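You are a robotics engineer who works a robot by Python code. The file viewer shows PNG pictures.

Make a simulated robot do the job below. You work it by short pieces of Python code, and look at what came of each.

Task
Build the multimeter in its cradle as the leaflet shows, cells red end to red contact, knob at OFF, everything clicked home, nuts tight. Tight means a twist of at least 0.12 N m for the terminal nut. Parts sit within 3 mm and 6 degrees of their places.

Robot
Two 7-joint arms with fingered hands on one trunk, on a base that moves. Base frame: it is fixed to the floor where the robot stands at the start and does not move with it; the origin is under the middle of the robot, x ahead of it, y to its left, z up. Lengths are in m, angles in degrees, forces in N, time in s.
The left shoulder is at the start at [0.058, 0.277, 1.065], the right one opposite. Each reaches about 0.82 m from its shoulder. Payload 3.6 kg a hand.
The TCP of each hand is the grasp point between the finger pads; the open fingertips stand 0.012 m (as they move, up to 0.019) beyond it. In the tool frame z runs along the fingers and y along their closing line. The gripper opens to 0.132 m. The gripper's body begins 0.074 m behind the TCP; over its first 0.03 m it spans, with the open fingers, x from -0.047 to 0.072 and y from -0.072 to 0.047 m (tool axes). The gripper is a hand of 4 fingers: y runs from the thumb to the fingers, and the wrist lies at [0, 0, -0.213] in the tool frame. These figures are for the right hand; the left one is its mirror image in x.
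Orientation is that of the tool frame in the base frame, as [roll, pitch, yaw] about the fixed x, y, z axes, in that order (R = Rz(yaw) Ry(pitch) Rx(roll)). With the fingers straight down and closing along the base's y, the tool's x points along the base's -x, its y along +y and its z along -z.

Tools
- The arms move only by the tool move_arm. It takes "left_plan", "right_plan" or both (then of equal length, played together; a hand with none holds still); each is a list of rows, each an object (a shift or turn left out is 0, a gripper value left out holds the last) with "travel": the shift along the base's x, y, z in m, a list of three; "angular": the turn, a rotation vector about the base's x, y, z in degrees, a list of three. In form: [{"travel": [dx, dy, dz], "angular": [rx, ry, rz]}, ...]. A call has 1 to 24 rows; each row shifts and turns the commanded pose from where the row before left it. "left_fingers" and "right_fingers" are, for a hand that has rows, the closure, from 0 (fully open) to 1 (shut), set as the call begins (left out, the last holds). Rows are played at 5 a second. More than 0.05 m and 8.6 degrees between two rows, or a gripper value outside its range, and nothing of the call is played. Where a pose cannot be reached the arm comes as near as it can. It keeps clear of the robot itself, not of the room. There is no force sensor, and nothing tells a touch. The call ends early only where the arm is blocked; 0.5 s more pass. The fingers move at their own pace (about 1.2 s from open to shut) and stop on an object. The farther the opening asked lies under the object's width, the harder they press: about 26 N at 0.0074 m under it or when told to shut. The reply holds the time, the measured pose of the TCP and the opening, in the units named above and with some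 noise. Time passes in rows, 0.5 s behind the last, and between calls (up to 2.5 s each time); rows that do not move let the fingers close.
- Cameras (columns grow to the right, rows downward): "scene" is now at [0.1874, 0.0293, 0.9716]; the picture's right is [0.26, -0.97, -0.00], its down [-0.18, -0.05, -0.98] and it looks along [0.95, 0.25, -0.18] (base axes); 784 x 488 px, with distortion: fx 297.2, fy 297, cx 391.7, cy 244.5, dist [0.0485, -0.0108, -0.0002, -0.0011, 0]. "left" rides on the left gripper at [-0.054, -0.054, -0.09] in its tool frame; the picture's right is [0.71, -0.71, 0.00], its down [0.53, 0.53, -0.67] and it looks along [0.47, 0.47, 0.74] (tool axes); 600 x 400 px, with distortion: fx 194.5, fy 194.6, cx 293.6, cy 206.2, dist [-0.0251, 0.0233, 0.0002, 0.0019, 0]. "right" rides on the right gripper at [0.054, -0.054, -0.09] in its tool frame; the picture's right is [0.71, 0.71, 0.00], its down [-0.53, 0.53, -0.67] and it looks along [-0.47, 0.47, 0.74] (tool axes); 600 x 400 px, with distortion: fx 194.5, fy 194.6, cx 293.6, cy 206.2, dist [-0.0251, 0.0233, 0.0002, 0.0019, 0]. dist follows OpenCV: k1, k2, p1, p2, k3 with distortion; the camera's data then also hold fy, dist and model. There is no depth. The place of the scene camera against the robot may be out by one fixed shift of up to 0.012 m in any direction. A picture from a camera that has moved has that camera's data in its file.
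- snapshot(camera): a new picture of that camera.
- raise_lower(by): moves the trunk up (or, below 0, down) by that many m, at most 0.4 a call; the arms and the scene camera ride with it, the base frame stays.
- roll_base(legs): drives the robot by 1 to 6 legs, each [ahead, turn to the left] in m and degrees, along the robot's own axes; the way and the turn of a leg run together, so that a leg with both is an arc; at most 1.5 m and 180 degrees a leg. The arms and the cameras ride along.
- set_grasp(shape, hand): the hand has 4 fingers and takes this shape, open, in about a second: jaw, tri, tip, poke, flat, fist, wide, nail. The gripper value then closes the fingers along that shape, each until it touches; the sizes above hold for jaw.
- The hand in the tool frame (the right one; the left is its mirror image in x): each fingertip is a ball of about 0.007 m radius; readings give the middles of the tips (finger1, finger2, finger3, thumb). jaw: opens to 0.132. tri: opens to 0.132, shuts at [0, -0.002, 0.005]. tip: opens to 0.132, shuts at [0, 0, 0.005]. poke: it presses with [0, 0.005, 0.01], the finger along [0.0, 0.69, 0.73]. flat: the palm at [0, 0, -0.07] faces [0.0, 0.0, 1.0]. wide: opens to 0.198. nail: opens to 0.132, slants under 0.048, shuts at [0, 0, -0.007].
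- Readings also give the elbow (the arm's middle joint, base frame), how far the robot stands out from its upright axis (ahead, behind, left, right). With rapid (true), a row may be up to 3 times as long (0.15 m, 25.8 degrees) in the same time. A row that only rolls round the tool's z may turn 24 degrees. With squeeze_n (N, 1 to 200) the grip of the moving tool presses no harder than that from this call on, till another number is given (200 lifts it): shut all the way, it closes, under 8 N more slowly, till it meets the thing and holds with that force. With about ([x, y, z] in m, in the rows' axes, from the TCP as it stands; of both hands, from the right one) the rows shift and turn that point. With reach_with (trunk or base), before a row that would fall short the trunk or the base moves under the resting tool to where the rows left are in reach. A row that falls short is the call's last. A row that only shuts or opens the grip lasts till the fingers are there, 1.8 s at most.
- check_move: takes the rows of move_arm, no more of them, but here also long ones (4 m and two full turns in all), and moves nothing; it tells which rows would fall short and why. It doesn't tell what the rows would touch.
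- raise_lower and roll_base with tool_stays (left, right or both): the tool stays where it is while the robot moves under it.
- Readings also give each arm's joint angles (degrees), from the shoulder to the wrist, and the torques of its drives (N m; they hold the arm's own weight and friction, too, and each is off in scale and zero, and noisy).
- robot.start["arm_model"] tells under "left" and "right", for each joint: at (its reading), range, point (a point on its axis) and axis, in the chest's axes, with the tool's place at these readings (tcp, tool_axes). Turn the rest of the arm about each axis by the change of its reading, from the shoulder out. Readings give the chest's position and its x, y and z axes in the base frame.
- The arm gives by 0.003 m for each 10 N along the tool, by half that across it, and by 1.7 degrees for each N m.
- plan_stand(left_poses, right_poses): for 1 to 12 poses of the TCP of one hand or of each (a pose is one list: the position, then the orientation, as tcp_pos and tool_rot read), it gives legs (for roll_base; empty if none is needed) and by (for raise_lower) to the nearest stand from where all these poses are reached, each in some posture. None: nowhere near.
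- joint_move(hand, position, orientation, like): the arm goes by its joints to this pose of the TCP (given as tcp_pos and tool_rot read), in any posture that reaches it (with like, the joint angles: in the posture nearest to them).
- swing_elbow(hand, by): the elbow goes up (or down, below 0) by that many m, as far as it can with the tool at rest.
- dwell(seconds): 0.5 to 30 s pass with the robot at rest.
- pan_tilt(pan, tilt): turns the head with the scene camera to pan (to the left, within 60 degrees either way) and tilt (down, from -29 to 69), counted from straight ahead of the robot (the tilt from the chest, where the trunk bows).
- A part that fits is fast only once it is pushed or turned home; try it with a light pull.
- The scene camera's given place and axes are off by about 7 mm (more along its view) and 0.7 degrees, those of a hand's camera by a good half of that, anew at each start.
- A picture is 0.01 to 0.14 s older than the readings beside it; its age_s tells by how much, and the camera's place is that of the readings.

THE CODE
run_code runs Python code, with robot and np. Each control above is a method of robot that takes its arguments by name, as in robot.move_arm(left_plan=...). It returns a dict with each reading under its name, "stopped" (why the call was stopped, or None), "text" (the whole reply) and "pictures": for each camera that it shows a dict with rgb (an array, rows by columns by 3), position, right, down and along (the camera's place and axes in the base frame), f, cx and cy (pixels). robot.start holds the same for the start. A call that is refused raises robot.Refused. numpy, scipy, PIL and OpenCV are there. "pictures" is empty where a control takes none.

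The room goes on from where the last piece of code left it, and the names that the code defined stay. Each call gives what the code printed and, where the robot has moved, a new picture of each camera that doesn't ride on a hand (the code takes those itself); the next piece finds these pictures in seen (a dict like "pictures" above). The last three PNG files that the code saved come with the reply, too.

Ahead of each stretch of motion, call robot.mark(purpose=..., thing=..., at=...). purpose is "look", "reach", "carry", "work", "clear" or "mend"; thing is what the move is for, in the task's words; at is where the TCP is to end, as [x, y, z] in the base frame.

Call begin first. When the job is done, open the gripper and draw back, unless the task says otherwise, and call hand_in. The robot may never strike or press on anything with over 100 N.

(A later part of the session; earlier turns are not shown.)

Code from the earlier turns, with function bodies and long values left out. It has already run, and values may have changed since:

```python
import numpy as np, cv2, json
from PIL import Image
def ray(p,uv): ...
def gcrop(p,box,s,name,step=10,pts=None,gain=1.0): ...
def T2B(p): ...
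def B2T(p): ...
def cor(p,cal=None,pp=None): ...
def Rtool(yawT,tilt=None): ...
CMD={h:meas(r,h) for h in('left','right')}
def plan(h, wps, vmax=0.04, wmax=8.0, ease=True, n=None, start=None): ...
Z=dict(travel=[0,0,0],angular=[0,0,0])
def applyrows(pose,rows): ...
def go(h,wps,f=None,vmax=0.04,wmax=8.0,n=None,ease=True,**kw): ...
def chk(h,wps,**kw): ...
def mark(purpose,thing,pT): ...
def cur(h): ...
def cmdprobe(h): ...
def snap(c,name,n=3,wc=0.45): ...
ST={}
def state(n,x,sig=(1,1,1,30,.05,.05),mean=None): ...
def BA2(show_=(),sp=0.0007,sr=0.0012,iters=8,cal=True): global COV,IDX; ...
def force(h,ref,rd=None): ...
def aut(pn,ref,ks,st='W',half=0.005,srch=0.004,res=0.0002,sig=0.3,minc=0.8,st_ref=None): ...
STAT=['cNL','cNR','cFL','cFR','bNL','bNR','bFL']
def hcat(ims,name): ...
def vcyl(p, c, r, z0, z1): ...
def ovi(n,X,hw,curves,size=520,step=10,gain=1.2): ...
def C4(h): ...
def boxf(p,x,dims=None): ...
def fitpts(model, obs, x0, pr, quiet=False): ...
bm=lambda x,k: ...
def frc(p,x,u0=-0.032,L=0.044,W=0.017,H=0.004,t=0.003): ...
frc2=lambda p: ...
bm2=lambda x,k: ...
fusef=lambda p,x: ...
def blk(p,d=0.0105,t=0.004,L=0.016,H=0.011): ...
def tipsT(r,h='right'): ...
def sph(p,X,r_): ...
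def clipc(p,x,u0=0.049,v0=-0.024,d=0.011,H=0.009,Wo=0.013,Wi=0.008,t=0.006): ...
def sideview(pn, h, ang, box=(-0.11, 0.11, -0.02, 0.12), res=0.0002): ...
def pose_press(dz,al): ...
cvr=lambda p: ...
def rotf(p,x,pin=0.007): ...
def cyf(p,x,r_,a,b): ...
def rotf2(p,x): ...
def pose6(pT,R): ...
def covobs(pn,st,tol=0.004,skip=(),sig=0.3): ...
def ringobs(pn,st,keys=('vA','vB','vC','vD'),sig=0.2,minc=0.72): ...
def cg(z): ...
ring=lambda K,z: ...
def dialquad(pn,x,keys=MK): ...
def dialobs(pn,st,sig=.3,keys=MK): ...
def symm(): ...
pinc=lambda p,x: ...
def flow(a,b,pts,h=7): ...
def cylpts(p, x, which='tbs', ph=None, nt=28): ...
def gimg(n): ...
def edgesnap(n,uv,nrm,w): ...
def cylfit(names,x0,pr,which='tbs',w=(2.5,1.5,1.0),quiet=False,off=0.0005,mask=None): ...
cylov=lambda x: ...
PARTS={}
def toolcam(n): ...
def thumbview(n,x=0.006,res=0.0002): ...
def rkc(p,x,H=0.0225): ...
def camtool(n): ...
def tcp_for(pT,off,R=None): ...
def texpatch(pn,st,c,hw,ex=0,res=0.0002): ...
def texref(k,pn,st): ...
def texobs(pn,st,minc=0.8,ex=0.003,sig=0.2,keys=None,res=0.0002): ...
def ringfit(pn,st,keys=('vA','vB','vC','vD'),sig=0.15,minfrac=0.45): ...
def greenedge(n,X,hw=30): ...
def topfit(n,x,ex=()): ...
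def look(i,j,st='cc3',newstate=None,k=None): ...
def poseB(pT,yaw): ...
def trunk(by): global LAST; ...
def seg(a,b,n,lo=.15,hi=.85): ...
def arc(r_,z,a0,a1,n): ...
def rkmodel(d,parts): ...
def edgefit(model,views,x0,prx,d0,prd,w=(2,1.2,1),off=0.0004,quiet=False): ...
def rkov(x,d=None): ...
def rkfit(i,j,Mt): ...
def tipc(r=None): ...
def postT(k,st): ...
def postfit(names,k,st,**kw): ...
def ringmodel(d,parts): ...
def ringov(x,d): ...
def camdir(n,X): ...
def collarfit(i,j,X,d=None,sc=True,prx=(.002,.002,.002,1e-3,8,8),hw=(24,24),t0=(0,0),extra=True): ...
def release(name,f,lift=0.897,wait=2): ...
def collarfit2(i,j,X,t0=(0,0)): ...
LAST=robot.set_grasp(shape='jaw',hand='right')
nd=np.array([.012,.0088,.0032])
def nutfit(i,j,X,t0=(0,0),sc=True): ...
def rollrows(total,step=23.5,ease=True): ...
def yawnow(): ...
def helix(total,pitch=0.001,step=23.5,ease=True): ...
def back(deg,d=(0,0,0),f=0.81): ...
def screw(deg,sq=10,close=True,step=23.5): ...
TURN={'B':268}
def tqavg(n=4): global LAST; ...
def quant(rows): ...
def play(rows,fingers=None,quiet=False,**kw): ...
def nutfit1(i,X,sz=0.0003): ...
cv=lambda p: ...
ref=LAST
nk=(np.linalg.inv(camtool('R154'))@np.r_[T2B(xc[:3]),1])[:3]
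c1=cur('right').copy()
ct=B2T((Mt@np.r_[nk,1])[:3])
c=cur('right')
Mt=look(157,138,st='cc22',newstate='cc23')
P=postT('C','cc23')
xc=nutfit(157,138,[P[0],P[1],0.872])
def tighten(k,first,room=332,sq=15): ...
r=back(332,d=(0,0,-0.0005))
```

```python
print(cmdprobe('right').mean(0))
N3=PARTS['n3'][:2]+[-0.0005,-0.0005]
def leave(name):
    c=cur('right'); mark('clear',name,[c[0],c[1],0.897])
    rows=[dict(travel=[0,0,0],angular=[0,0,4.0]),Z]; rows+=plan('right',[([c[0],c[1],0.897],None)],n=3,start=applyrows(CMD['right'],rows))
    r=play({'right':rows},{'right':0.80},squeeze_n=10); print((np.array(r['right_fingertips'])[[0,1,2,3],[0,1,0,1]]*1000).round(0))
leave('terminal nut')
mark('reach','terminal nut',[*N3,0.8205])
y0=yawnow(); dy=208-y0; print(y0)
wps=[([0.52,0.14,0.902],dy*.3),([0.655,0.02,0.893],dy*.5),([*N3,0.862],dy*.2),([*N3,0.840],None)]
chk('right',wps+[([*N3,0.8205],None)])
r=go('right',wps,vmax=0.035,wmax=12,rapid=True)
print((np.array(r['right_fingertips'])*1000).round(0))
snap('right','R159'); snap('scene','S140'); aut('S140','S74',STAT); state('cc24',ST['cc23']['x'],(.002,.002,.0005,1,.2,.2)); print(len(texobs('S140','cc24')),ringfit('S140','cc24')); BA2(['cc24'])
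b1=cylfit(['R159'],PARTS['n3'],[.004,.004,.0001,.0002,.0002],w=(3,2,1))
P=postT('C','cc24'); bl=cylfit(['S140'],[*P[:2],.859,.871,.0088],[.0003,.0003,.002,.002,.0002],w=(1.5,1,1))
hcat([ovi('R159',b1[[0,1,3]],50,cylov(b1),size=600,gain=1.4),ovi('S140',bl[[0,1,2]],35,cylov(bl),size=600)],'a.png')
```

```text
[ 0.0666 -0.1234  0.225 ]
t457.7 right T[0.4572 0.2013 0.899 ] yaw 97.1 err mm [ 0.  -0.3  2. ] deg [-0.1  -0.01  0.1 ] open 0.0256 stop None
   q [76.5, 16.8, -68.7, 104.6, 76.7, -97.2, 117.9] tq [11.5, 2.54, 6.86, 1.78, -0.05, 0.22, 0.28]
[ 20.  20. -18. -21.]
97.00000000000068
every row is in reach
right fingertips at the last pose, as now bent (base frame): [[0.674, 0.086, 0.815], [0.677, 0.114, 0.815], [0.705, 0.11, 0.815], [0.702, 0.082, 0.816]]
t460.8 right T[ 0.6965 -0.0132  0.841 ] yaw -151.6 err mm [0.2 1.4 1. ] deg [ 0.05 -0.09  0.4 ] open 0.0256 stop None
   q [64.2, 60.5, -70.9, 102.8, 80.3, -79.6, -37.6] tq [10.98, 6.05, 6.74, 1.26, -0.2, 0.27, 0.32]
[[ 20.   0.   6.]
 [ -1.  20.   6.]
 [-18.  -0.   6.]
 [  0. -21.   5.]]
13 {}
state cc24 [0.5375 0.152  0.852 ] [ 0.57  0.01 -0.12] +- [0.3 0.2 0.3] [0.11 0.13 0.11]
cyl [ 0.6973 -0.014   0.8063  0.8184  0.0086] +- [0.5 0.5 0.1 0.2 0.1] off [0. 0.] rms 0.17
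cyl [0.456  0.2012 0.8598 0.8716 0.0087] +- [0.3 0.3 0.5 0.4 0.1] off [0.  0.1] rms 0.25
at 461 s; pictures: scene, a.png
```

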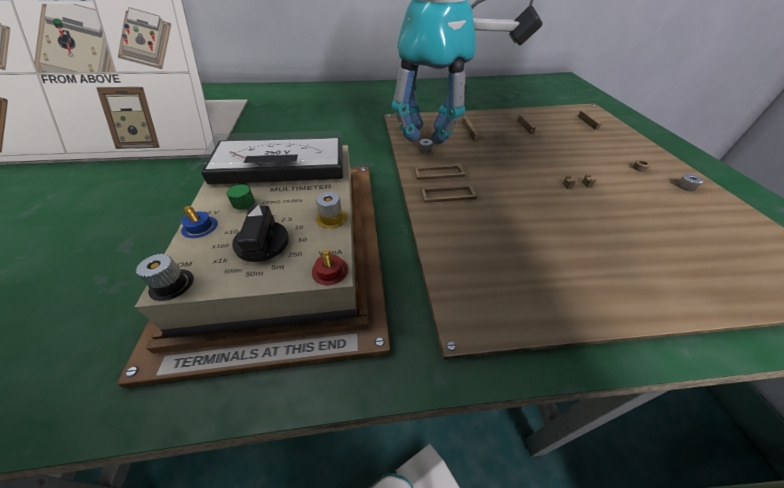

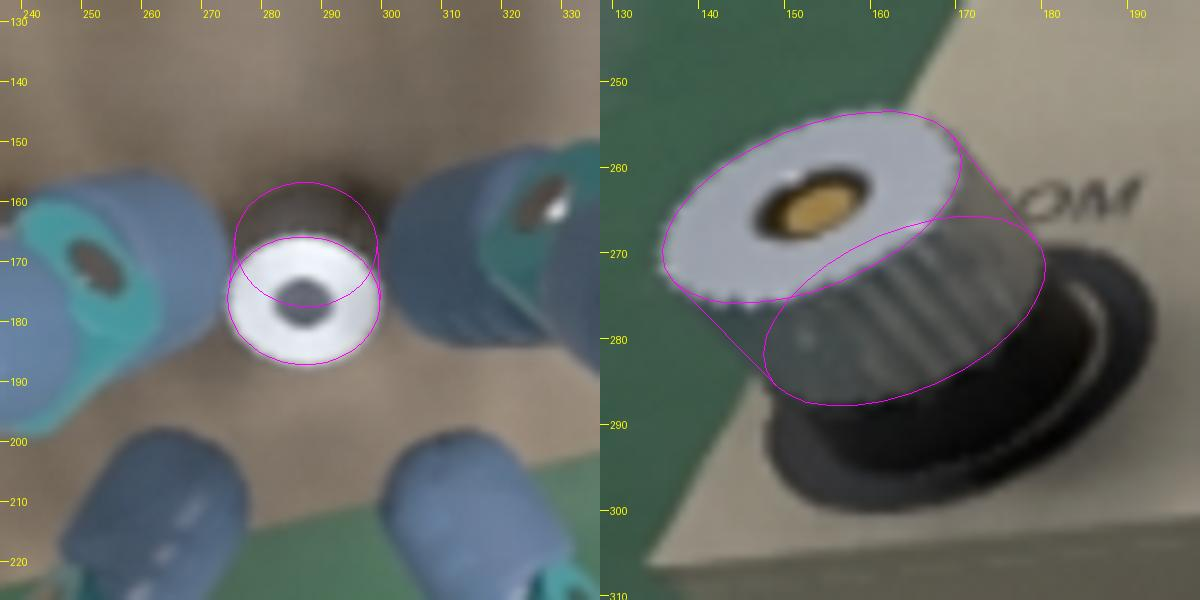

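```python
r=go('right',[([0.6970,-0.0148,0.8198],None)],n=3)
zp=r['right_tcp_pos'][2]
r=play({'right':[Z]},{'right':1.0},squeeze_n=10); zp=(zp+r['right_tcp_pos'][2])/2
t=np.array(r['right_fingertips']); print((t*1000).round(1),zp)
snap('right','R160')
ok=0.010<t[0,0]<0.017 and 0.010<t[1,1]<0.017 and 0.023<t[0,0]-t[2,0]<0.031
if ok:
    P=postT('D','cc24'); off=np.r_[tipc(),0]; tg=tcp_for([P[0],P[1]-0.0007,0.8865],off,Rtool(315)); print(off,tg)
    mark('carry','terminal nut',[tg[0],tg[1],0.876])
    c=cur('right')
    wps=[(c+[0,0,0.02],None),([0.665,0.025,0.888],26),([0.61,0.09,0.902],27),([tg[0]+0.012,tg[1]-0.013,0.902],Rtool(315)),(tg,None)]
    r=play({'right':plan('right',wps,vmax=0.033)+[Z]})
    print((np.array(r['right_fingertips'])*1000).round(1))
    Mt=look(161,141,st='cc24')
    ct=B2T((Mt@np.r_[tipc(),zp-0.8184,1])[:3]); print('nut top by tips',ct, 'post',postT('D','cc24'))
    xc=nutfit1(161,ct,sz=0.0005)
    P=postT('D','cc24'); pc=cylfit(['S140'],[P[0],P[1],.861,.869,.003],[.0004,.0004,1e-4,1e-4,.0004],which='s',w=(1.5,1,1),off=1e-4)
    cv=lambda p:ringov(xc,nd)(p)+vcyl(p,pc[:2],.003,.859,.871)
    hcat([ovi('R161',xc[:3]-[0,0,.01],26,cv,size=700,gain=1.5),ovi('S141',xc[:3]-[0,0,.01],30,cv,size=700,gain=1.5)],'b.png')
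```

```text
t461.8 right T[ 0.6975 -0.0155  0.8203] yaw -151.7 err mm [ 0.5 -0.7  0.5] deg [ 0.05 -0.09  0.3 ] open 0.0256 stop None
   q [62.4, 59.5, -71.7, 101.3, 78.4, -77.7, -38.1] tq [11.77, 6.76, 6.82, 1.74, -0.11, 0.2, 0.29]
t463.1 right T[ 0.6976 -0.0154  0.8205] yaw -151.7 err mm [ 0.6 -0.7  0.7] deg [ 0.05 -0.09  0.3 ] open 0.013 stop None
   q [62.4, 59.5, -71.7, 101.4, 78.4, -77.7, -38.1] tq [11.12, 6.13, 6.68, 1.53, -0.06, 0.18, 0.27]
[[ 13.1  -1.    5.8]
 [  0.1  11.8   4.9]
 [-11.8   0.4   4.8]
 [ -0.5 -12.3   4.8]] 0.8204
[ 0.0007 -0.0003  0.    ] [0.5104 0.2013 0.8865]
t466.9 right T[0.5103 0.2015 0.8864] yaw -44.6 err mm [-0.1  0.2 -0.1] deg [0.07 0.5  0.4 ] open 0.013 stop None
   q [82.2, 23.4, -75.6, 99.3, 82.5, -87.2, -108.4] tq [11.88, 4.39, 6.75, 1.56, -0.13, 0.31, 0.32]
[[ 13.1  -1.    5.8]
 [  0.1  11.8   4.9]
 [-11.8   0.4   4.8]
 [ -0.5 -12.3   4.8]]
R161 9 [0.63 1.06] []
S141 13 [-0.04 -0.01] []
state cc24 [0.5377 0.1521 0.852 ] [ 0.61  0.06 -0.17] +- [0.2 0.2 0.2] [0.08 0.1  0.08]
tool [0.5101 0.2007 0.8873] cmd [0.5104 0.2013 0.8865]
nut top by tips [0.5107 0.2004 0.8853] post [0.5111 0.2018 0.8519]
pose [0.5098 0.2004 0.8853] [-0.    0.12 -0.35] +- [0.3 0.1 0.4] [0.  1.  0.7] dims [12.    8.8   3.23] off [-0.  0.  0.] rms 0.11
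cyl [0.5111 0.2019 0.861  0.869  0.0027] +- [0.3 0.3 0.1 0.1 0.1] off [-0.  0.] rms 0.11
at 467 s; pictures: scene, b.png
```

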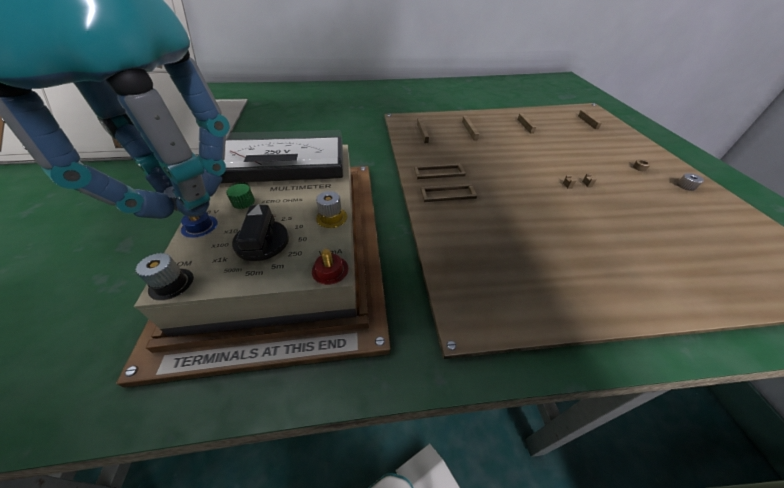

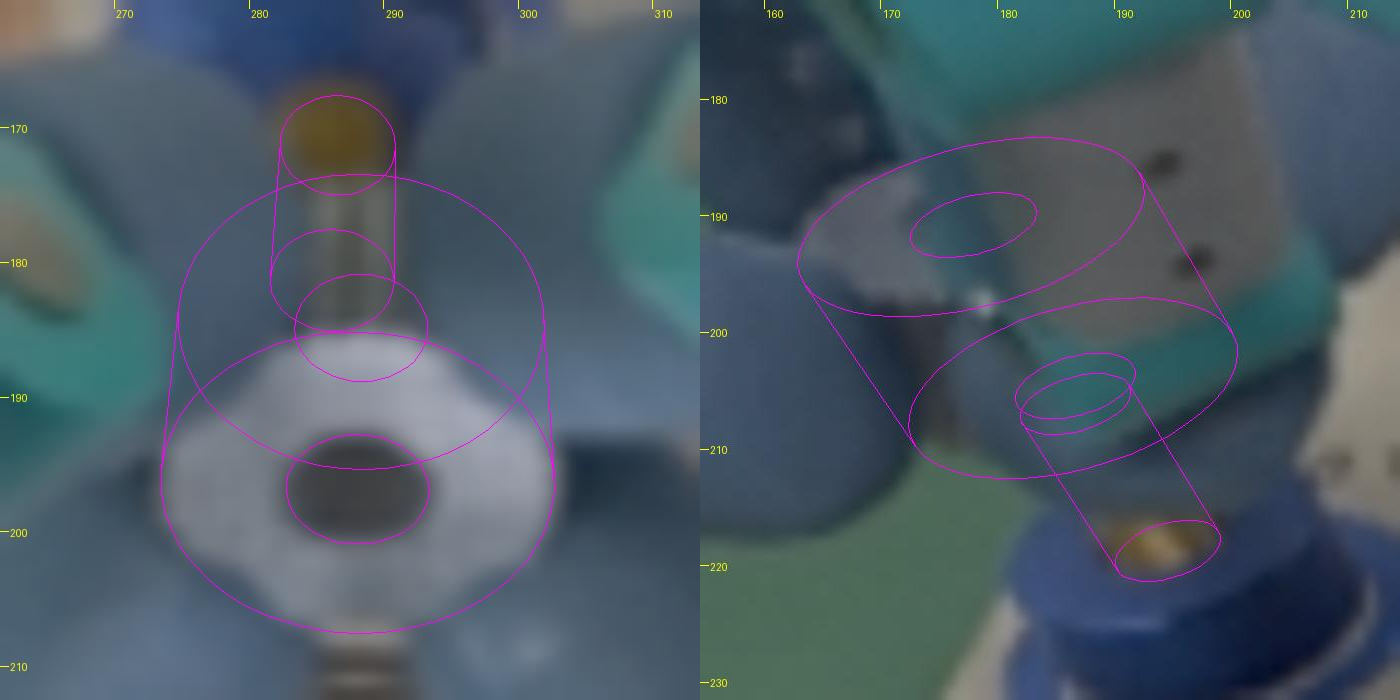

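```python
ref=LAST; nk=(np.linalg.inv(camtool('R161'))@np.r_[T2B(xc[:3]),1])[:3]
c1=cur('right').copy(); d=np.array([0.0010,0.0013,-0.0008])
rows=plan('right',[(c1+d,None)],n=1)+[Z]; rows+=plan('right',[([*(c1+d)[:2],0.8758],None)],n=5,start=applyrows(CMD['right'],rows))
r=play({'right':rows})
force('right',ref); print((np.array(r['right_fingertips'])*1000).round(1))
Mt=look(162,142,st='cc24',newstate='cc25'); ct=B2T((Mt@np.r_[nk,1])[:3]); print('nut top',ct,'post',postT('D','cc25'))
xc=nutfit1(162,ct)
print(r["right joints allow a turn about the tool's z of"])
print(robot.check_move(right_plan=rollrows(-274))['text'][:100])
ovi('R162',xc[:3]-[0,0,.005],26,ringov(xc,nd),size=600,gain=1.5).save('b.png')
```

```text
t468.5 right T[0.5108 0.2035 0.8763] yaw -44.6 err mm [-0.6  1.   0.5] deg [0.07 0.5  0.4 ] open 0.013 stop None
   q [81.4, 22.8, -76.4, 98.3, 81.5, -86.4, -108.9] tq [12.26, 3.75, 7.03, 1.11, -0.22, 0.34, 0.22]
   force by hand N [0.3 0.9 0.4] Nm [-0.1   0.01  0.1 ]
[[ 13.1  -1.    5.8]
 [  0.1  11.8   4.9]
 [-11.8   0.4   4.8]
 [ -0.5 -12.3   4.8]]
R162 10 [0.97 1.35] []
S142 13 [ 0.02 -0.09] []
state cc25 [0.5378 0.1522 0.8518] [ 0.68  0.11 -0.19] +- [0.2 0.2 0.2] [0.08 0.11 0.09]
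tool [0.511  0.2023 0.8775] cmd [0.5114 0.2026 0.8758]
nut top [0.5107 0.202  0.8755] post [0.5112 0.2019 0.8518]
pose [0.5107 0.2021 0.8755] [-0.    0.17 -0.48] +- [0.2 0.1 0.3] [0.  1.  0.7] dims [12.    8.8   3.13] off [0. 0. 0.] rms 0.08
[290.0, -60.0]
every row is in reach
right fingertips at the last pose, as now bent (base frame): [[0.48, 0.293, 0.
at 468 s; pictures: scene, b.png
```

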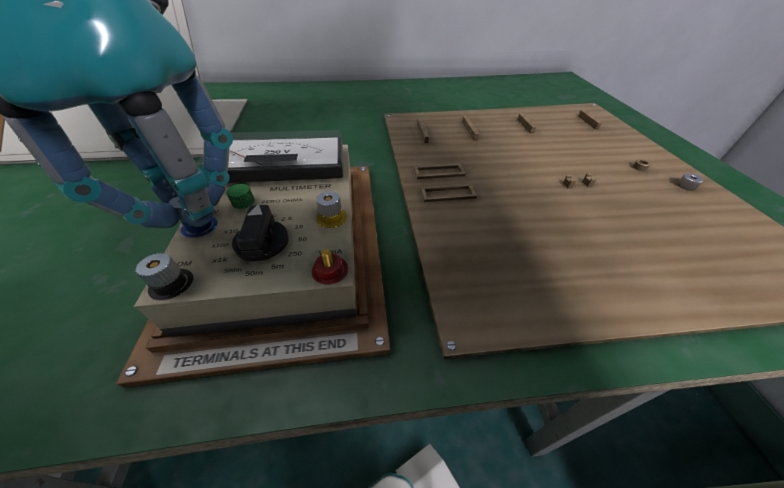

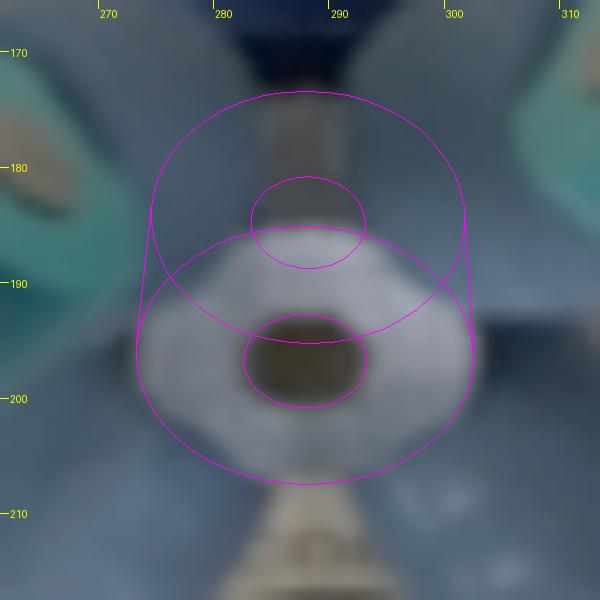

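```python
mark('work','terminal nut',cur('right')-[0,0,0.003])
r=play({'right':[dict(travel=T2B(np.array([0,-0.0004,-0.002])).tolist(),angular=[0,0,0])]+rollrows(-276)}); TURN['D']=276; force('right',ref)
c=cur('right')
for k in range(3):
    d=(0,0,0.8762-c[2]) if k==0 else (0,0,0)
    r=back(332,d=d); r=screw(332); TURN['D']+=332
    if r['stopped'] or r['right_joint torques'][6]>0.4: break
Mt=look(163,143,st='cc25',newstate='cc26'); print(TURN)
P=postT('D','cc26'); xc=nutfit(163,143,[P[0],P[1],0.872]); print(P)
```

```text
t471.6 right T[0.5119 0.2018 0.8756] yaw 39.6 err mm [ 0.5 -0.3  1.8] deg [-0.08 -0.06  0.6 ] open 0.0129 stop None
   q [68.1, 17.4, -62.0, 97.9, 68.5, -101.5, 162.6] tq [10.59, 2.65, 5.68, 1.8, -0.47, 0.33, 0.31]
   force by hand N [-0.9  1.1 -3.7] Nm [-0.05 -0.35  0.02]
back: q7 -164.7 tq7 0.29 tips [ 19.  19. -19. -19.] err [ 0.4 -0.8  1.8]
screw: q7 163.1 tq7 0.31 tips [ 13.  12. -12. -13.] err [-0.2 -1.2 -0.7] dyaw 0.3
back: q7 -164.5 tq7 0.28 tips [ 19.  18. -20. -20.] err [ 0.1 -1.7 -0.8]
screw: q7 162.8 tq7 0.26 tips [ 13.  14. -13. -13.] err [-0.3 -0.7 -0.1] dyaw 0.5
back: q7 -164.3 tq7 0.3 tips [ 19.  19. -20. -20.] err [-0.4 -0.6 -2. ]
screw: q7 163.1 tq7 0.27 tips [ 13.  12. -12. -12.] err [ 0.7 -0.1 -0.5] dyaw 0.3
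R163 3 [-0.33 -0.27] []
S143 13 [0.38 0.44] []
state cc26 [0.538  0.1525 0.852 ] [ 0.43  0.07 -0.13] +- [0.2 0.2 0.2] [0.1  0.13 0.1 ]
tool [0.5118 0.2025 0.8732] cmd [0.5114 0.2022 0.8735]
{'B': 1595, 'C': 1550, 'D': 1272}
pose [0.5124 0.2025 0.8718] [0.  0.5 0.1] +- [0.1 0.1 0.1] [0.  0.6 1.2] dims [12.   8.8  3.2] off [ 0. -0.  0. -0.  0. -0.] rms 0.15
[0.5116 0.2023 0.852 ]
at 499 s; pictures: scene, b.png
```

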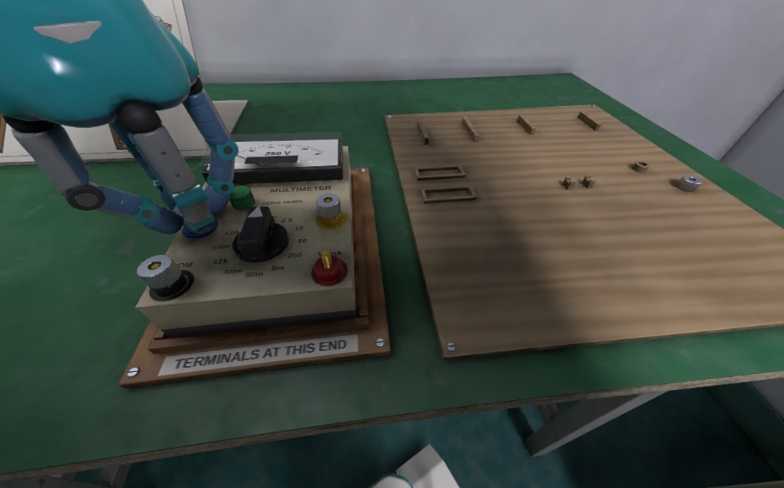

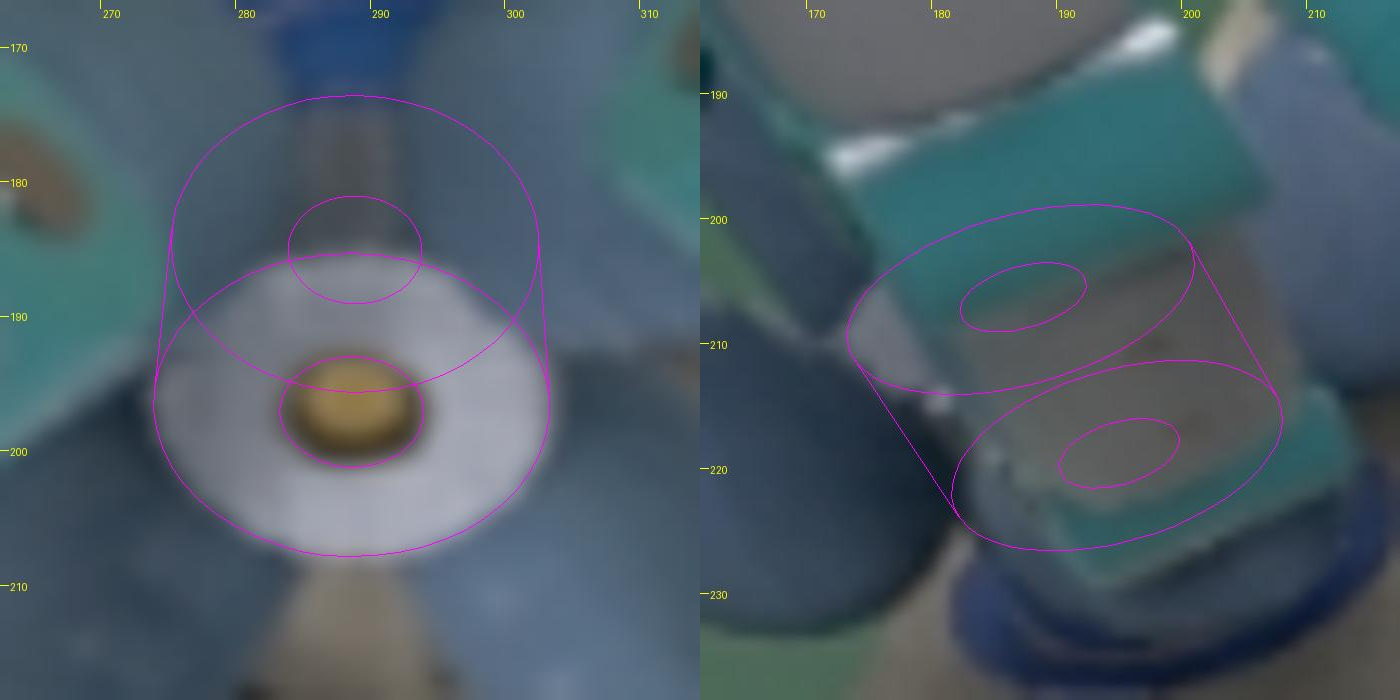

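```python
def tighten(k,first,room=332,sq=15):
    r=screw(first,sq=sq); TURN[k]+=first; room-=first; tq=tqavg(1)
    while room>0 and tq<0.2 and not LAST['stopped']:
        s=min(room,max(8,min(40,round((0.25-tq)/0.003))))
        r=play({'right':helix(-s,step=8.3,ease=False)},quiet=True); TURN[k]+=s; room-=s; print(TURN[k],'q7',r['right_joint angles'][6]); tq=tqavg(2)
    return tq,room
r=back(332,d=(0,0,-0.0003))
print(tighten('D',1528-TURN['D']))
snap('right','R164'); snap('scene','S144')
gcrop(cor('R164'),(258,162,318,222),10,'a.png',gain=1.4)
```

```text
back: q7 -164.6 tq7 0.24 tips [ 19.  20. -19. -20.] err [ 1.1 -0.1  0.3]
screw: q7 89.5 tq7 0.33 tips [ 12.  11. -12. -11.] err [-0.4  1.5 -0.5] dyaw 0.4
tq7 [0.33 0.36] mean-idle 0.085 tq5,6 [-0.1   0.57] tips [ 12.  11. -12. -11.]
1568 q7 128.1
tq7 [0.57 0.51 0.54] mean-idle 0.280 tq5,6 [0.23 0.03] tips [ 13.  13. -12. -11.]
(np.float64(0.28), 36)
at 511 s; pictures: scene, a.png
```

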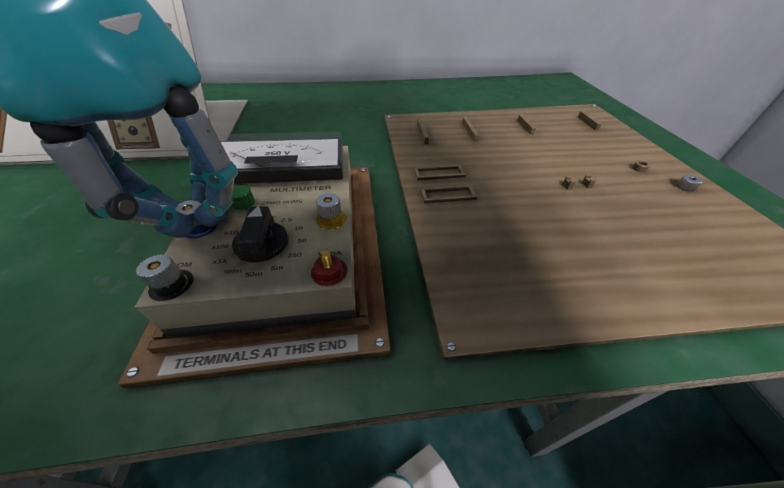

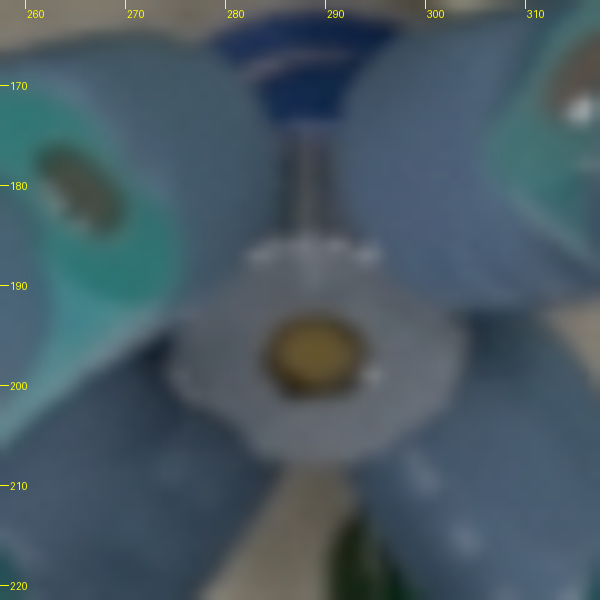

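```python
N4=PARTS['n4'][:2]+[-0.0005,0.0]
leave('terminal nut')
mark('reach','terminal nut',[*N4,0.8198])
y0=yawnow(); dy=200-y0; print(y0)
wps=[([0.535,0.10,0.902],dy*.2),([0.572,-0.22,0.888],dy*.62),([*N4,0.86],dy*.18),([*N4,0.840],None)]
chk('right',wps+[([*N4,0.8198],None),([*N4,0.86],None),([0.56,-0.1,0.895],50),([0.458,0.102,0.9],65),([0.458,0.102,0.875],None),(None,-130),(None,-130),(None,165),(None,165)])
```

```text
t512.0 right T[0.5109 0.2012 0.8974] yaw 79.1 err mm [-0.5 -1.   0.4] deg [-0.45  0.29  0.1 ] open 0.0266 stop None
   q [73.8, 19.7, -64.3, 98.9, 75.0, -99.3, 125.6] tq [12.17, 2.84, 6.71, 1.84, -0.01, 0.25, 0.28]
[ 20.  20. -20. -20.]
79.00000000000067
every row is in reach
right fingertips at the last pose, as now bent (base frame): [[0.452, 0.186, 0.87], [0.447, 0.158, 0.87], [0.419, 0.163, 0.87], [0.424, 0.191, 0.87]]
at 512 s; pictures: scene
```

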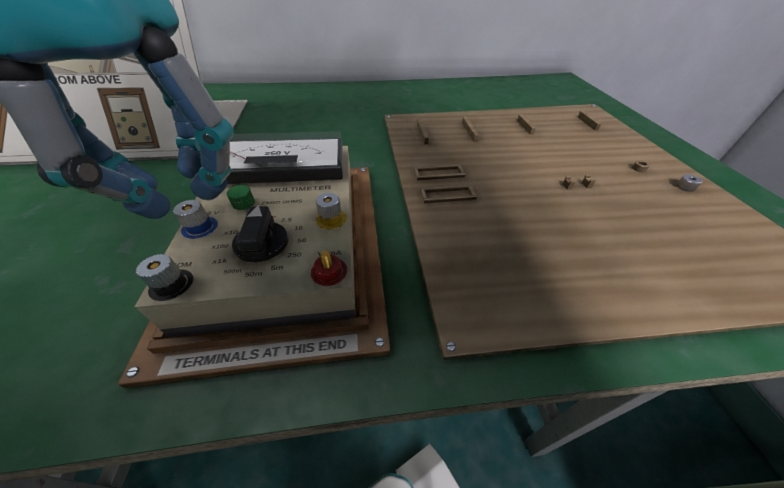

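```python
r=go('right',wps,vmax=0.038,wmax=10,rapid=True)
print((np.array(r['right_fingertips'])*1000).round(0))
snap('right','R165'); snap('scene','S145'); aut('S145','S74',STAT); state('cc27',ST['cc26']['x'],(.002,.002,.0005,1,.2,.2)); print(len(texobs('S145','cc27')),ringfit('S145','cc27')); BA2(['cc27'])
b1=cylfit(['R165'],PARTS['n4'],[.004,.004,.0001,.0002,.0002],w=(4,2,1))
P=postT('D','cc27'); bl=cylfit(['S145'],[*P[:2],.859,.871,.0088],[.0003,.0003,.002,.002,.0002],w=(1.5,1,1))
hcat([ovi('R165',b1[[0,1,3]],50,cylov(b1),size=600,gain=1.4),ovi('S145',bl[[0,1,2]],35,cylov(bl),size=600)],'a.png')
```

```text
t515.6 right T[ 0.5782 -0.2967  0.8394] yaw -159.5 err mm [ 0.2 -1.5 -0.6] deg [ 0.29 -0.21  0.5 ] open 0.0267 stop None
   q [29.4, 115.2, -68.0, 133.7, 81.9, -45.4, -50.3] tq [2.21, 10.61, 4.7, 1.21, -0.18, 0.28, 0.28]
[[ 20.   0.   6.]
 [ -0.  20.   5.]
 [-20.   0.   4.]
 [ -1. -20.   5.]]
12 {}
state cc27 [0.5378 0.1526 0.852 ] [ 0.39  0.04 -0.17] +- [0.3 0.2 0.3] [0.11 0.13 0.11]
cyl [ 0.5796 -0.2961  0.8063  0.8185  0.0086] +- [0.5 0.5 0.1 0.2 0.1] off [ 0. -0.] rms 0.22
cyl [0.5115 0.2025 0.86   0.8714 0.0089] +- [0.3 0.3 0.4 0.4 0.1] off [ 0. -0.] rms 0.19
at 516 s; pictures: scene, a.png
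```

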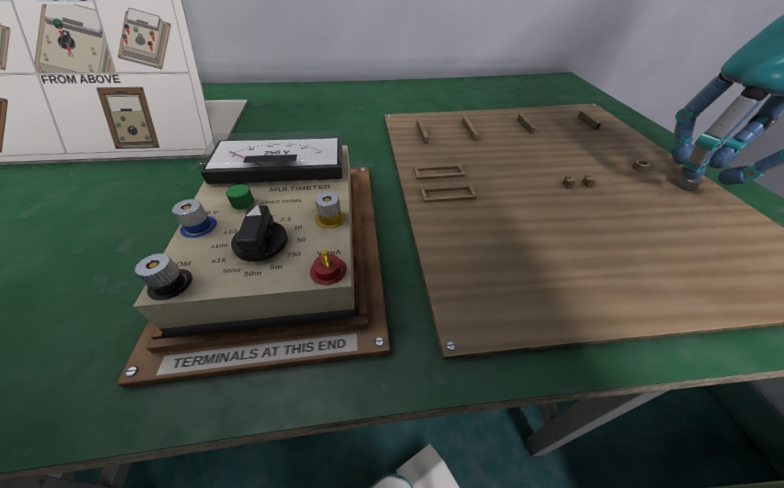

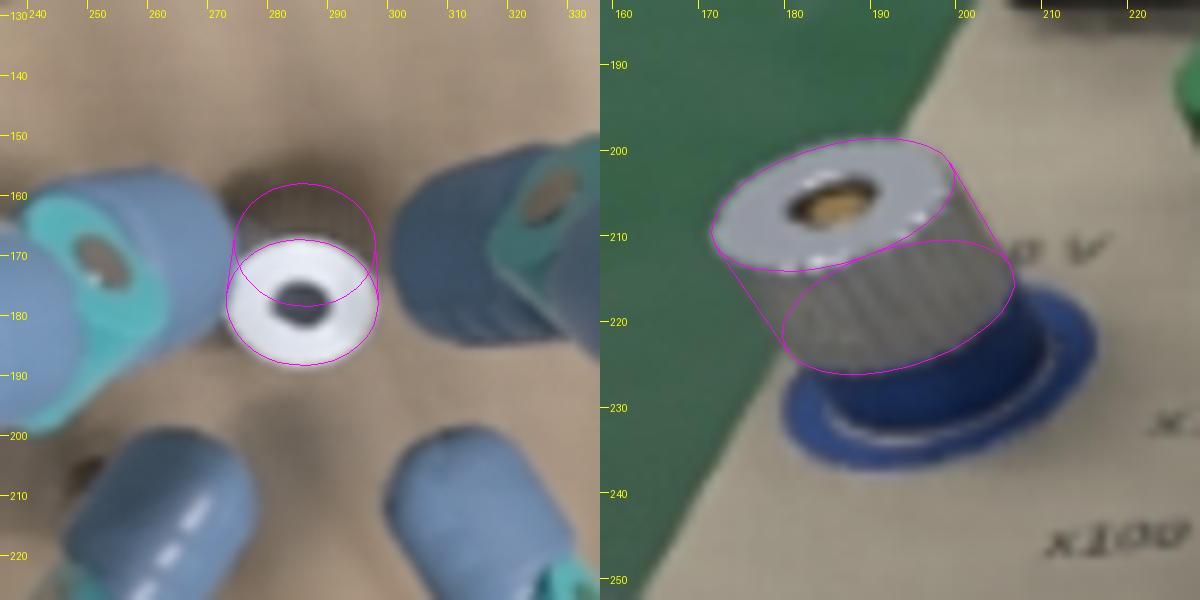

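```python
r=go('right',[([0.5793,-0.2958,0.8199],None)],n=3)
zp=r['right_tcp_pos'][2]
r=play({'right':[Z]},{'right':1.0},squeeze_n=10); zp=(zp+r['right_tcp_pos'][2])/2
t=np.array(r['right_fingertips']); print((t*1000).round(1),zp)
snap('right','R166')
ok=0.010<t[0,0]<0.017 and 0.010<t[1,1]<0.017 and 0.023<t[0,0]-t[2,0]<0.031
if ok:
    P=postT('A','cc27'); off=np.r_[tipc(),0]; tg=tcp_for([P[0],P[1]-0.0005,0.8865],off,Rtool(315)); print(off,tg)
    mark('carry','terminal nut',[tg[0],tg[1],0.876])
    c=cur('right')
    wps=[(c+[0,0,0.02],None),([0.572,-0.22,0.872],22),([0.54,-0.04,0.897],50),([tg[0]+0.012,tg[1]-0.018,0.899],Rtool(315)),(tg,None)]
    chk('right',wps)
    r=play({'right':plan('right',wps,vmax=0.035)+[Z]})
    print((np.array(r['right_fingertips'])*1000).round(1))
    Mt=look(167,146,st='cc27')
    ct=B2T((Mt@np.r_[tipc(),zp-0.8184,1])[:3]); print('nut top by tips',ct, 'post',postT('A','cc27'))
    xc=nutfit(167,146,ct)
    P=postT('A','cc27'); pc=cylfit(['S145'],[P[0],P[1],.861,.869,.003],[.0004,.0004,1e-4,1e-4,.0004],which='s',w=(1.5,1,1),off=1e-4)
```

```text
t516.7 right T[ 0.5787 -0.2967  0.8202] yaw -159.5 err mm [-0.7 -0.9  0.3] deg [ 0.2  -0.25  0.5 ] open 0.0267 stop None
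   q [27.9, 111.9, -68.9, 131.9, 78.1, -44.6, -48.2] tq [2.06, 9.8, 4.61, 1.19, -0.12, 0.15, 0.33]
t517.8 right T[ 0.5795 -0.2959  0.8198] yaw -159.5 err mm [ 0.2 -0.1 -0.1] deg [ 0.2  -0.25  0.5 ] open 0.0118 stop None
   q [27.9, 111.8, -68.9, 132.0, 77.9, -44.7, -48.0] tq [2.36, 10.4, 4.31, 0.77, -0.19, 0.16, 0.31]
[[ 12.3   0.4   5.4]
 [ -0.1  12.9   5.7]
 [-13.8  -0.2   5.5]
 [ -0.7 -11.8   5.4]] 0.8200000000000001
[-0.0007  0.0006  0.    ] [0.4581 0.1015 0.8865]
every row is in reach
right fingertips at the last pose, as now bent (base frame): [[0.446, 0.167, 0.882], [0.428, 0.164, 0.882], [0.424, 0.182, 0.882], [0.443, 0.184, 0.882]]
t521.8 right T[0.458  0.1013 0.8866] yaw -44.6 err mm [-0.2 -0.1  0.1] deg [0.35 0.21 0.4 ] open 0.0121 stop None
   q [72.0, 32.6, -72.0, 126.3, 76.6, -94.1, -94.2] tq [9.91, 3.93, 6.36, 2.15, -0.22, 0.31, 0.31]
[[ 12.3   0.4   5.4]
 [ -0.1  12.9   5.7]
 [-12.5   0.2   5.2]
 [ -0.7 -11.8   5.4]]
R167 11 [-0.6   0.35] []
S146 5 [ 0.04 -0.16] []
state cc27 [0.5378 0.1525 0.852 ] [ 0.31  0.   -0.14] +- [0.2 0.2 0.2] [0.08 0.1  0.09]
tool [0.4584 0.1014 0.8863] cmd [0.4581 0.1015 0.8865]
nut top by tips [0.458  0.101  0.8847] post [0.4571 0.1021 0.8518]
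pose [0.4576 0.1015 0.8848] [-0.   -1.03 -1.03] +- [0.1 0.1 0.1] [0.  1.3 0.6] dims [12.    8.79  3.2 ] off [-0.  0. -0.  0. -0.  0.] rms 0.25
cyl [0.4571 0.1024 0.861  0.869  0.0027] +- [0.4 0.2 0.1 0.1 0.1] off [-0.  0.] rms 0.19
at 522 s; pictures: scene, b.png
```

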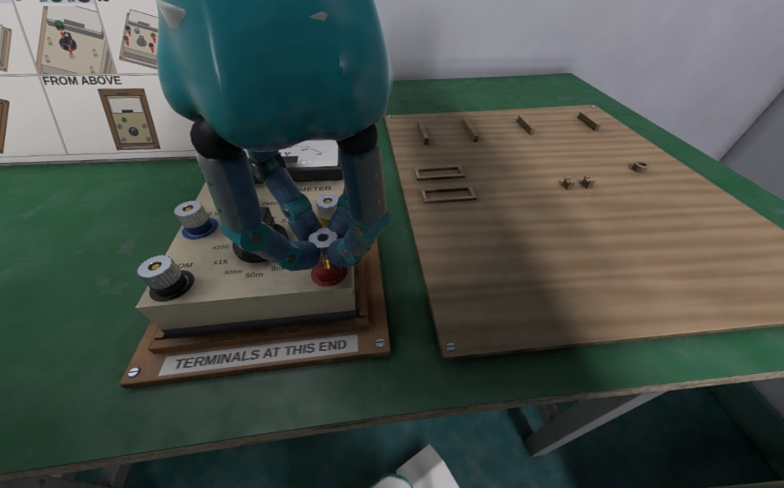

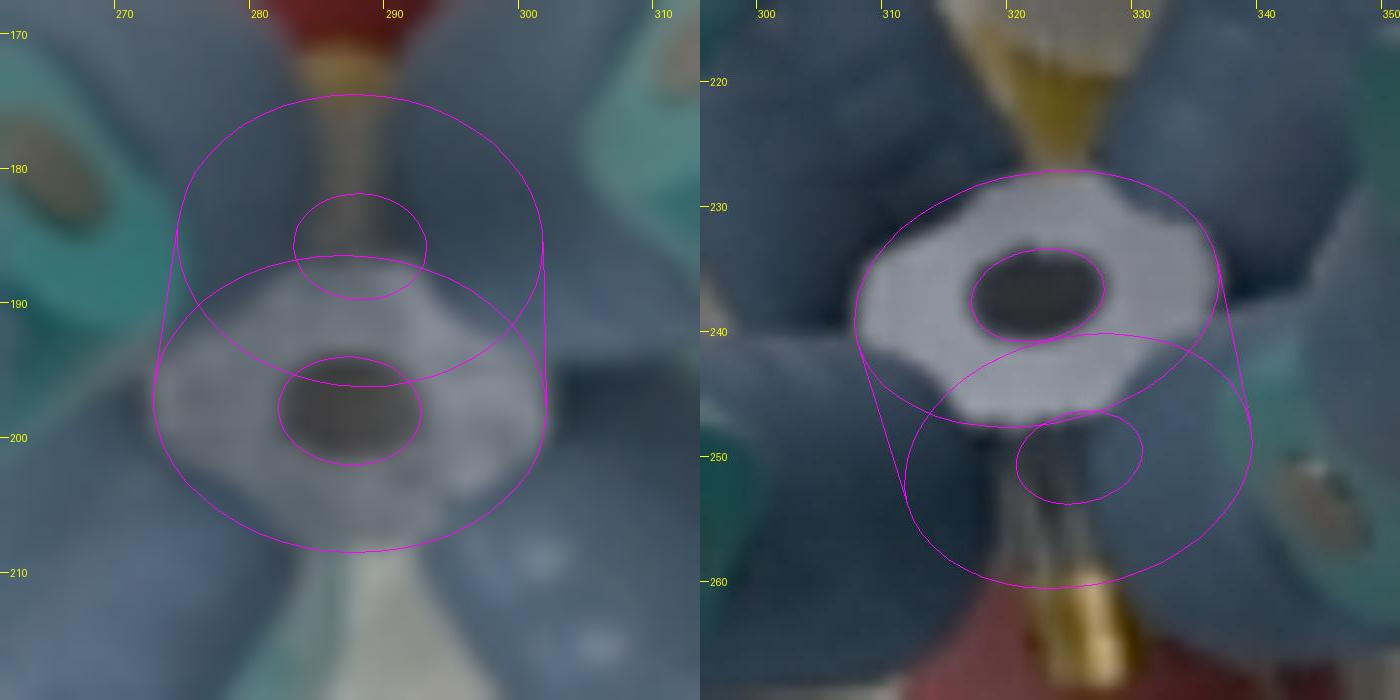

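```python
ref=LAST; nk=(np.linalg.inv(camtool('R167'))@np.r_[T2B(xc[:3]),1])[:3]
c1=cur('right').copy(); d=np.array([-0.0005,0.0007,-0.0005])
rows=plan('right',[(c1+d,None)],n=1); rows+=plan('right',[([*(c1+d)[:2],0.8752],None)],n=5,start=applyrows(CMD['right'],rows))
r=play({'right':rows})
force('right',ref); print((np.array(r['right_fingertips'])*1000).round(1))
Mt=look(168,147,st='cc27',newstate='cc28'); ct=B2T((Mt@np.r_[nk,1])[:3]); print('nut top',ct,'post',postT('A','cc28'))
xc=nutfit(168,147,ct)
print(r["right joints allow a turn about the tool's z of"])
print(robot.check_move(right_plan=rollrows(-260))['text'][:100])
p=cor('S129'); t0=np.array([0.5119,0.1015,0.8709]); a=np.radians(91); nrm=np.array([np.sin(a),-np.cos(a),0]); C=B2T(p['position']); print('scene cam',B2T(cor('S147')['position']))
for uv in [(65,15),(72,32),(133,72),(150,48),(95,0)]:
    v=B2T(ray(p,np.array(uv,float))); X=C+v*((t0-C)@nrm)/(v@nrm); print(uv,'r %.3f dz %.3f'%(np.hypot(*(X-t0)[:2]),X[2]-t0[2]))
```

```text
t523.1 right T[0.4583 0.1039 0.8762] yaw -44.7 err mm [0.7 1.8 1. ] deg [0.49 0.21 0.3 ] open 0.0122 stop None
   q [71.2, 32.4, -73.0, 126.0, 75.0, -93.3, -94.4] tq [8.77, 3.93, 4.71, 1.4, -0.08, 0.24, 0.23]
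   force by hand N [ 0.3 -0.1 -5.6] Nm [-0.08  0.07  0.08]
[[ 12.3   0.4   5.4]
 [ -0.1  12.9   5.7]
 [-12.5   0.2   5.2]
 [ -0.7 -11.8   5.4]]
R168 9 [0.5  0.36] []
S147 5 [-0.08 -0.02] []
state cc28 [0.5382 0.1528 0.8518] [ 0.32  0.02 -0.19] +- [0.3 0.2 0.3] [0.1  0.14 0.13]
tool [0.458  0.1026 0.8766] cmd [0.4577 0.1021 0.8752]
nut top [0.4572 0.1027 0.875 ] post [0.4574 0.1024 0.8515]
pose [0.4575 0.1026 0.8751] [-0.   -1.68  0.34] +- [0.1 0.1 0.1] [0.  1.4 0.6] dims [12.   8.8  3.2] off [-0.  0.  0.  0. -0. -0.] rms 0.29
[270.0, -80.0]
every row is in reach
right fingertips at the last pose, as now bent (base frame): [[0.44, 0.186, 0.
scene cam [0.3239 0.0745 1.0137]
(65, 15) r 0.100 dz 0.112
(72, 32) r 0.101 dz 0.106
(133, 72) r 0.085 dz 0.090
(150, 48) r 0.072 dz 0.100
(95, 0) r 0.084 dz 0.118
at 523 s; pictures: scene, b.png
```

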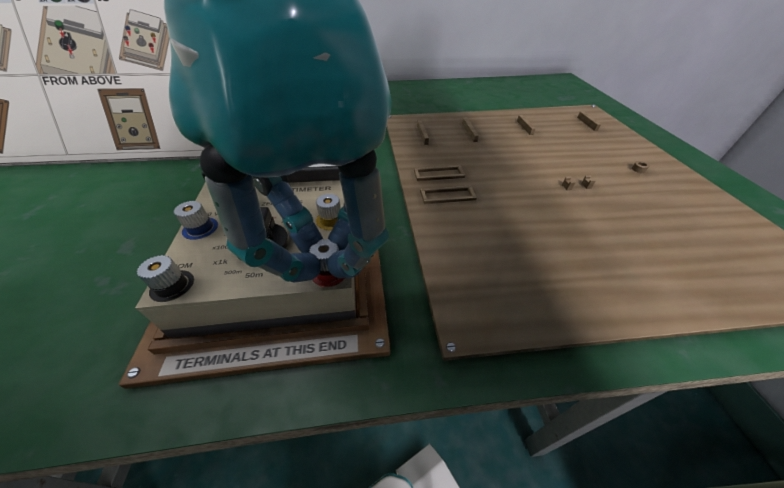

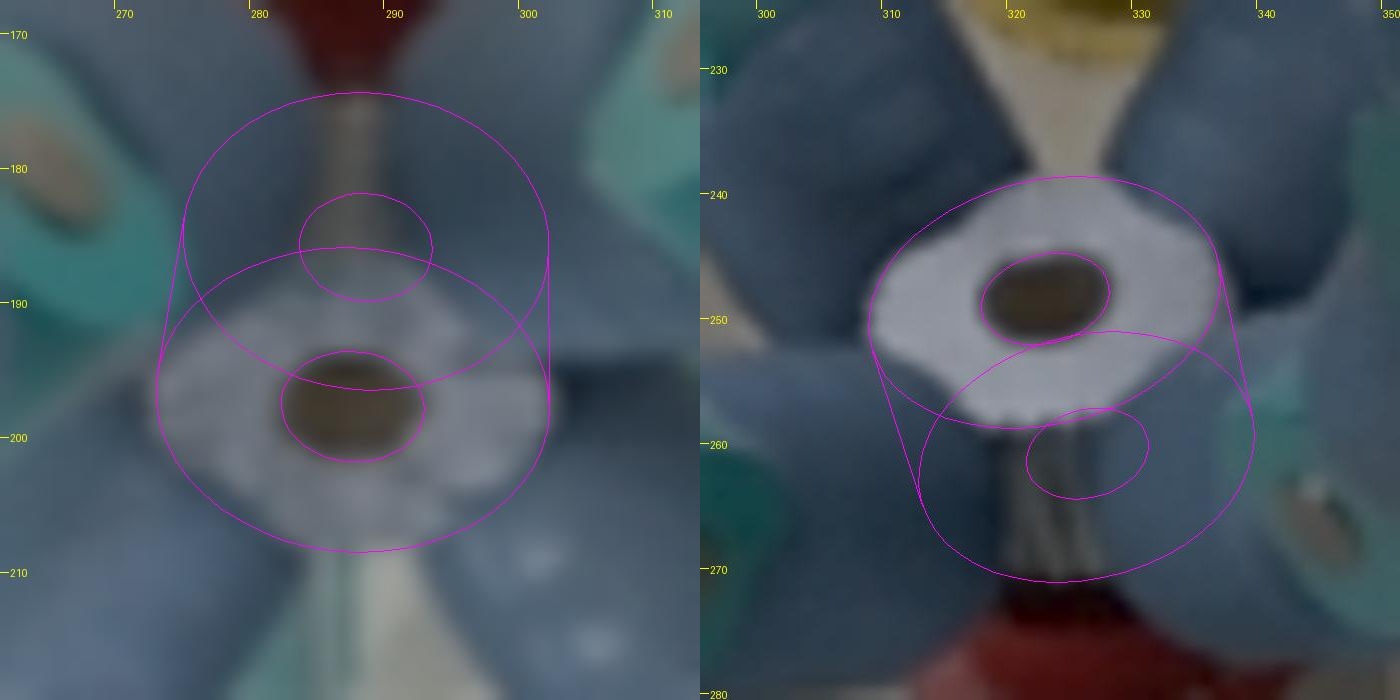

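```python
mark('work','terminal nut',cur('right')-[0,0,0.003])
r=play({'right':rollrows(-262)}); TURN['A']=262; force('right',ref)
c=cur('right')
if not r['stopped']:
  for k in range(3):
    d=(0,0,0.8757-c[2]) if k==0 else (0,0,0)
    r=back(332,d=d)
    if r['stopped']: break
    r=screw(332); TURN['A']+=332
    if r['stopped'] or r['right_joint torques'][6]>0.4: break
Mt=look(169,148,st='cc28',newstate='cc29'); print(TURN)
P=postT('A','cc29'); xc=nutfit(169,148,[P[0],P[1],0.872]); print(P)
```

```text
t526.1 right T[0.4566 0.1027 0.8766] yaw 53.3 err mm [-1.1  0.5  1.4] deg [-0.18  0.26  0.3 ] open 0.0121 stop None
   q [65.3, 29.7, -67.5, 125.3, 72.4, -100.6, 165.6] tq [9.25, 2.31, 5.95, 2.01, -0.13, 0.56, 0.25]
   force by hand N [-1.5  1.3 -2.1] Nm [-0.09 -0.06  0.06]
back: q7 -160.9 tq7 0.2 tips [ 19.  19. -19. -20.] err [-1.1  0.   0.8]
screw: q7 165.8 tq7 0.2 tips [ 14.  12. -13. -12.] err [-0.2  0.3 -0.1] dyaw 0.3
back: q7 -160.7 tq7 0.22 tips [ 19.  19. -18. -19.] err [2.1 0.1 0.7]
screw: q7 165.8 tq7 0.22 tips [ 13.  13. -13. -13.] err [ 0.4  0.1 -2. ] dyaw 0.3
back: q7 -160.9 tq7 0.29 tips [ 19.  19. -19. -19.] err [0.1 0.4 1.9]
screw: q7 165.5 tq7 0.23 tips [ 13.  13. -12. -12.] err [-0.6 -0.4 -0.4] dyaw 0.2
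R169 14 [ 0.5 -0.7] []
S148 2 [ 0.5 -0.5] []
state cc29 [0.5384 0.1521 0.8521] [ 0.4   0.04 -0.18] +- [0.3 0.2 0.3] [0.09 0.12 0.11]
tool [0.4574 0.1018 0.8731] cmd [0.4577 0.1021 0.873 ]
{'B': 1595, 'C': 1550, 'D': 1568, 'A': 1258}
pose [0.458  0.1015 0.8716] [-0.    1.04  3.3 ] +- [0.1 0.1 0.2] [0.  0.7 0.8] dims [12.   8.8  3.2] off [-0.  0. -0.  0. -0.  0.] rms 0.28
[0.4578 0.1016 0.8518]
at 555 s; pictures: scene, b.png
```

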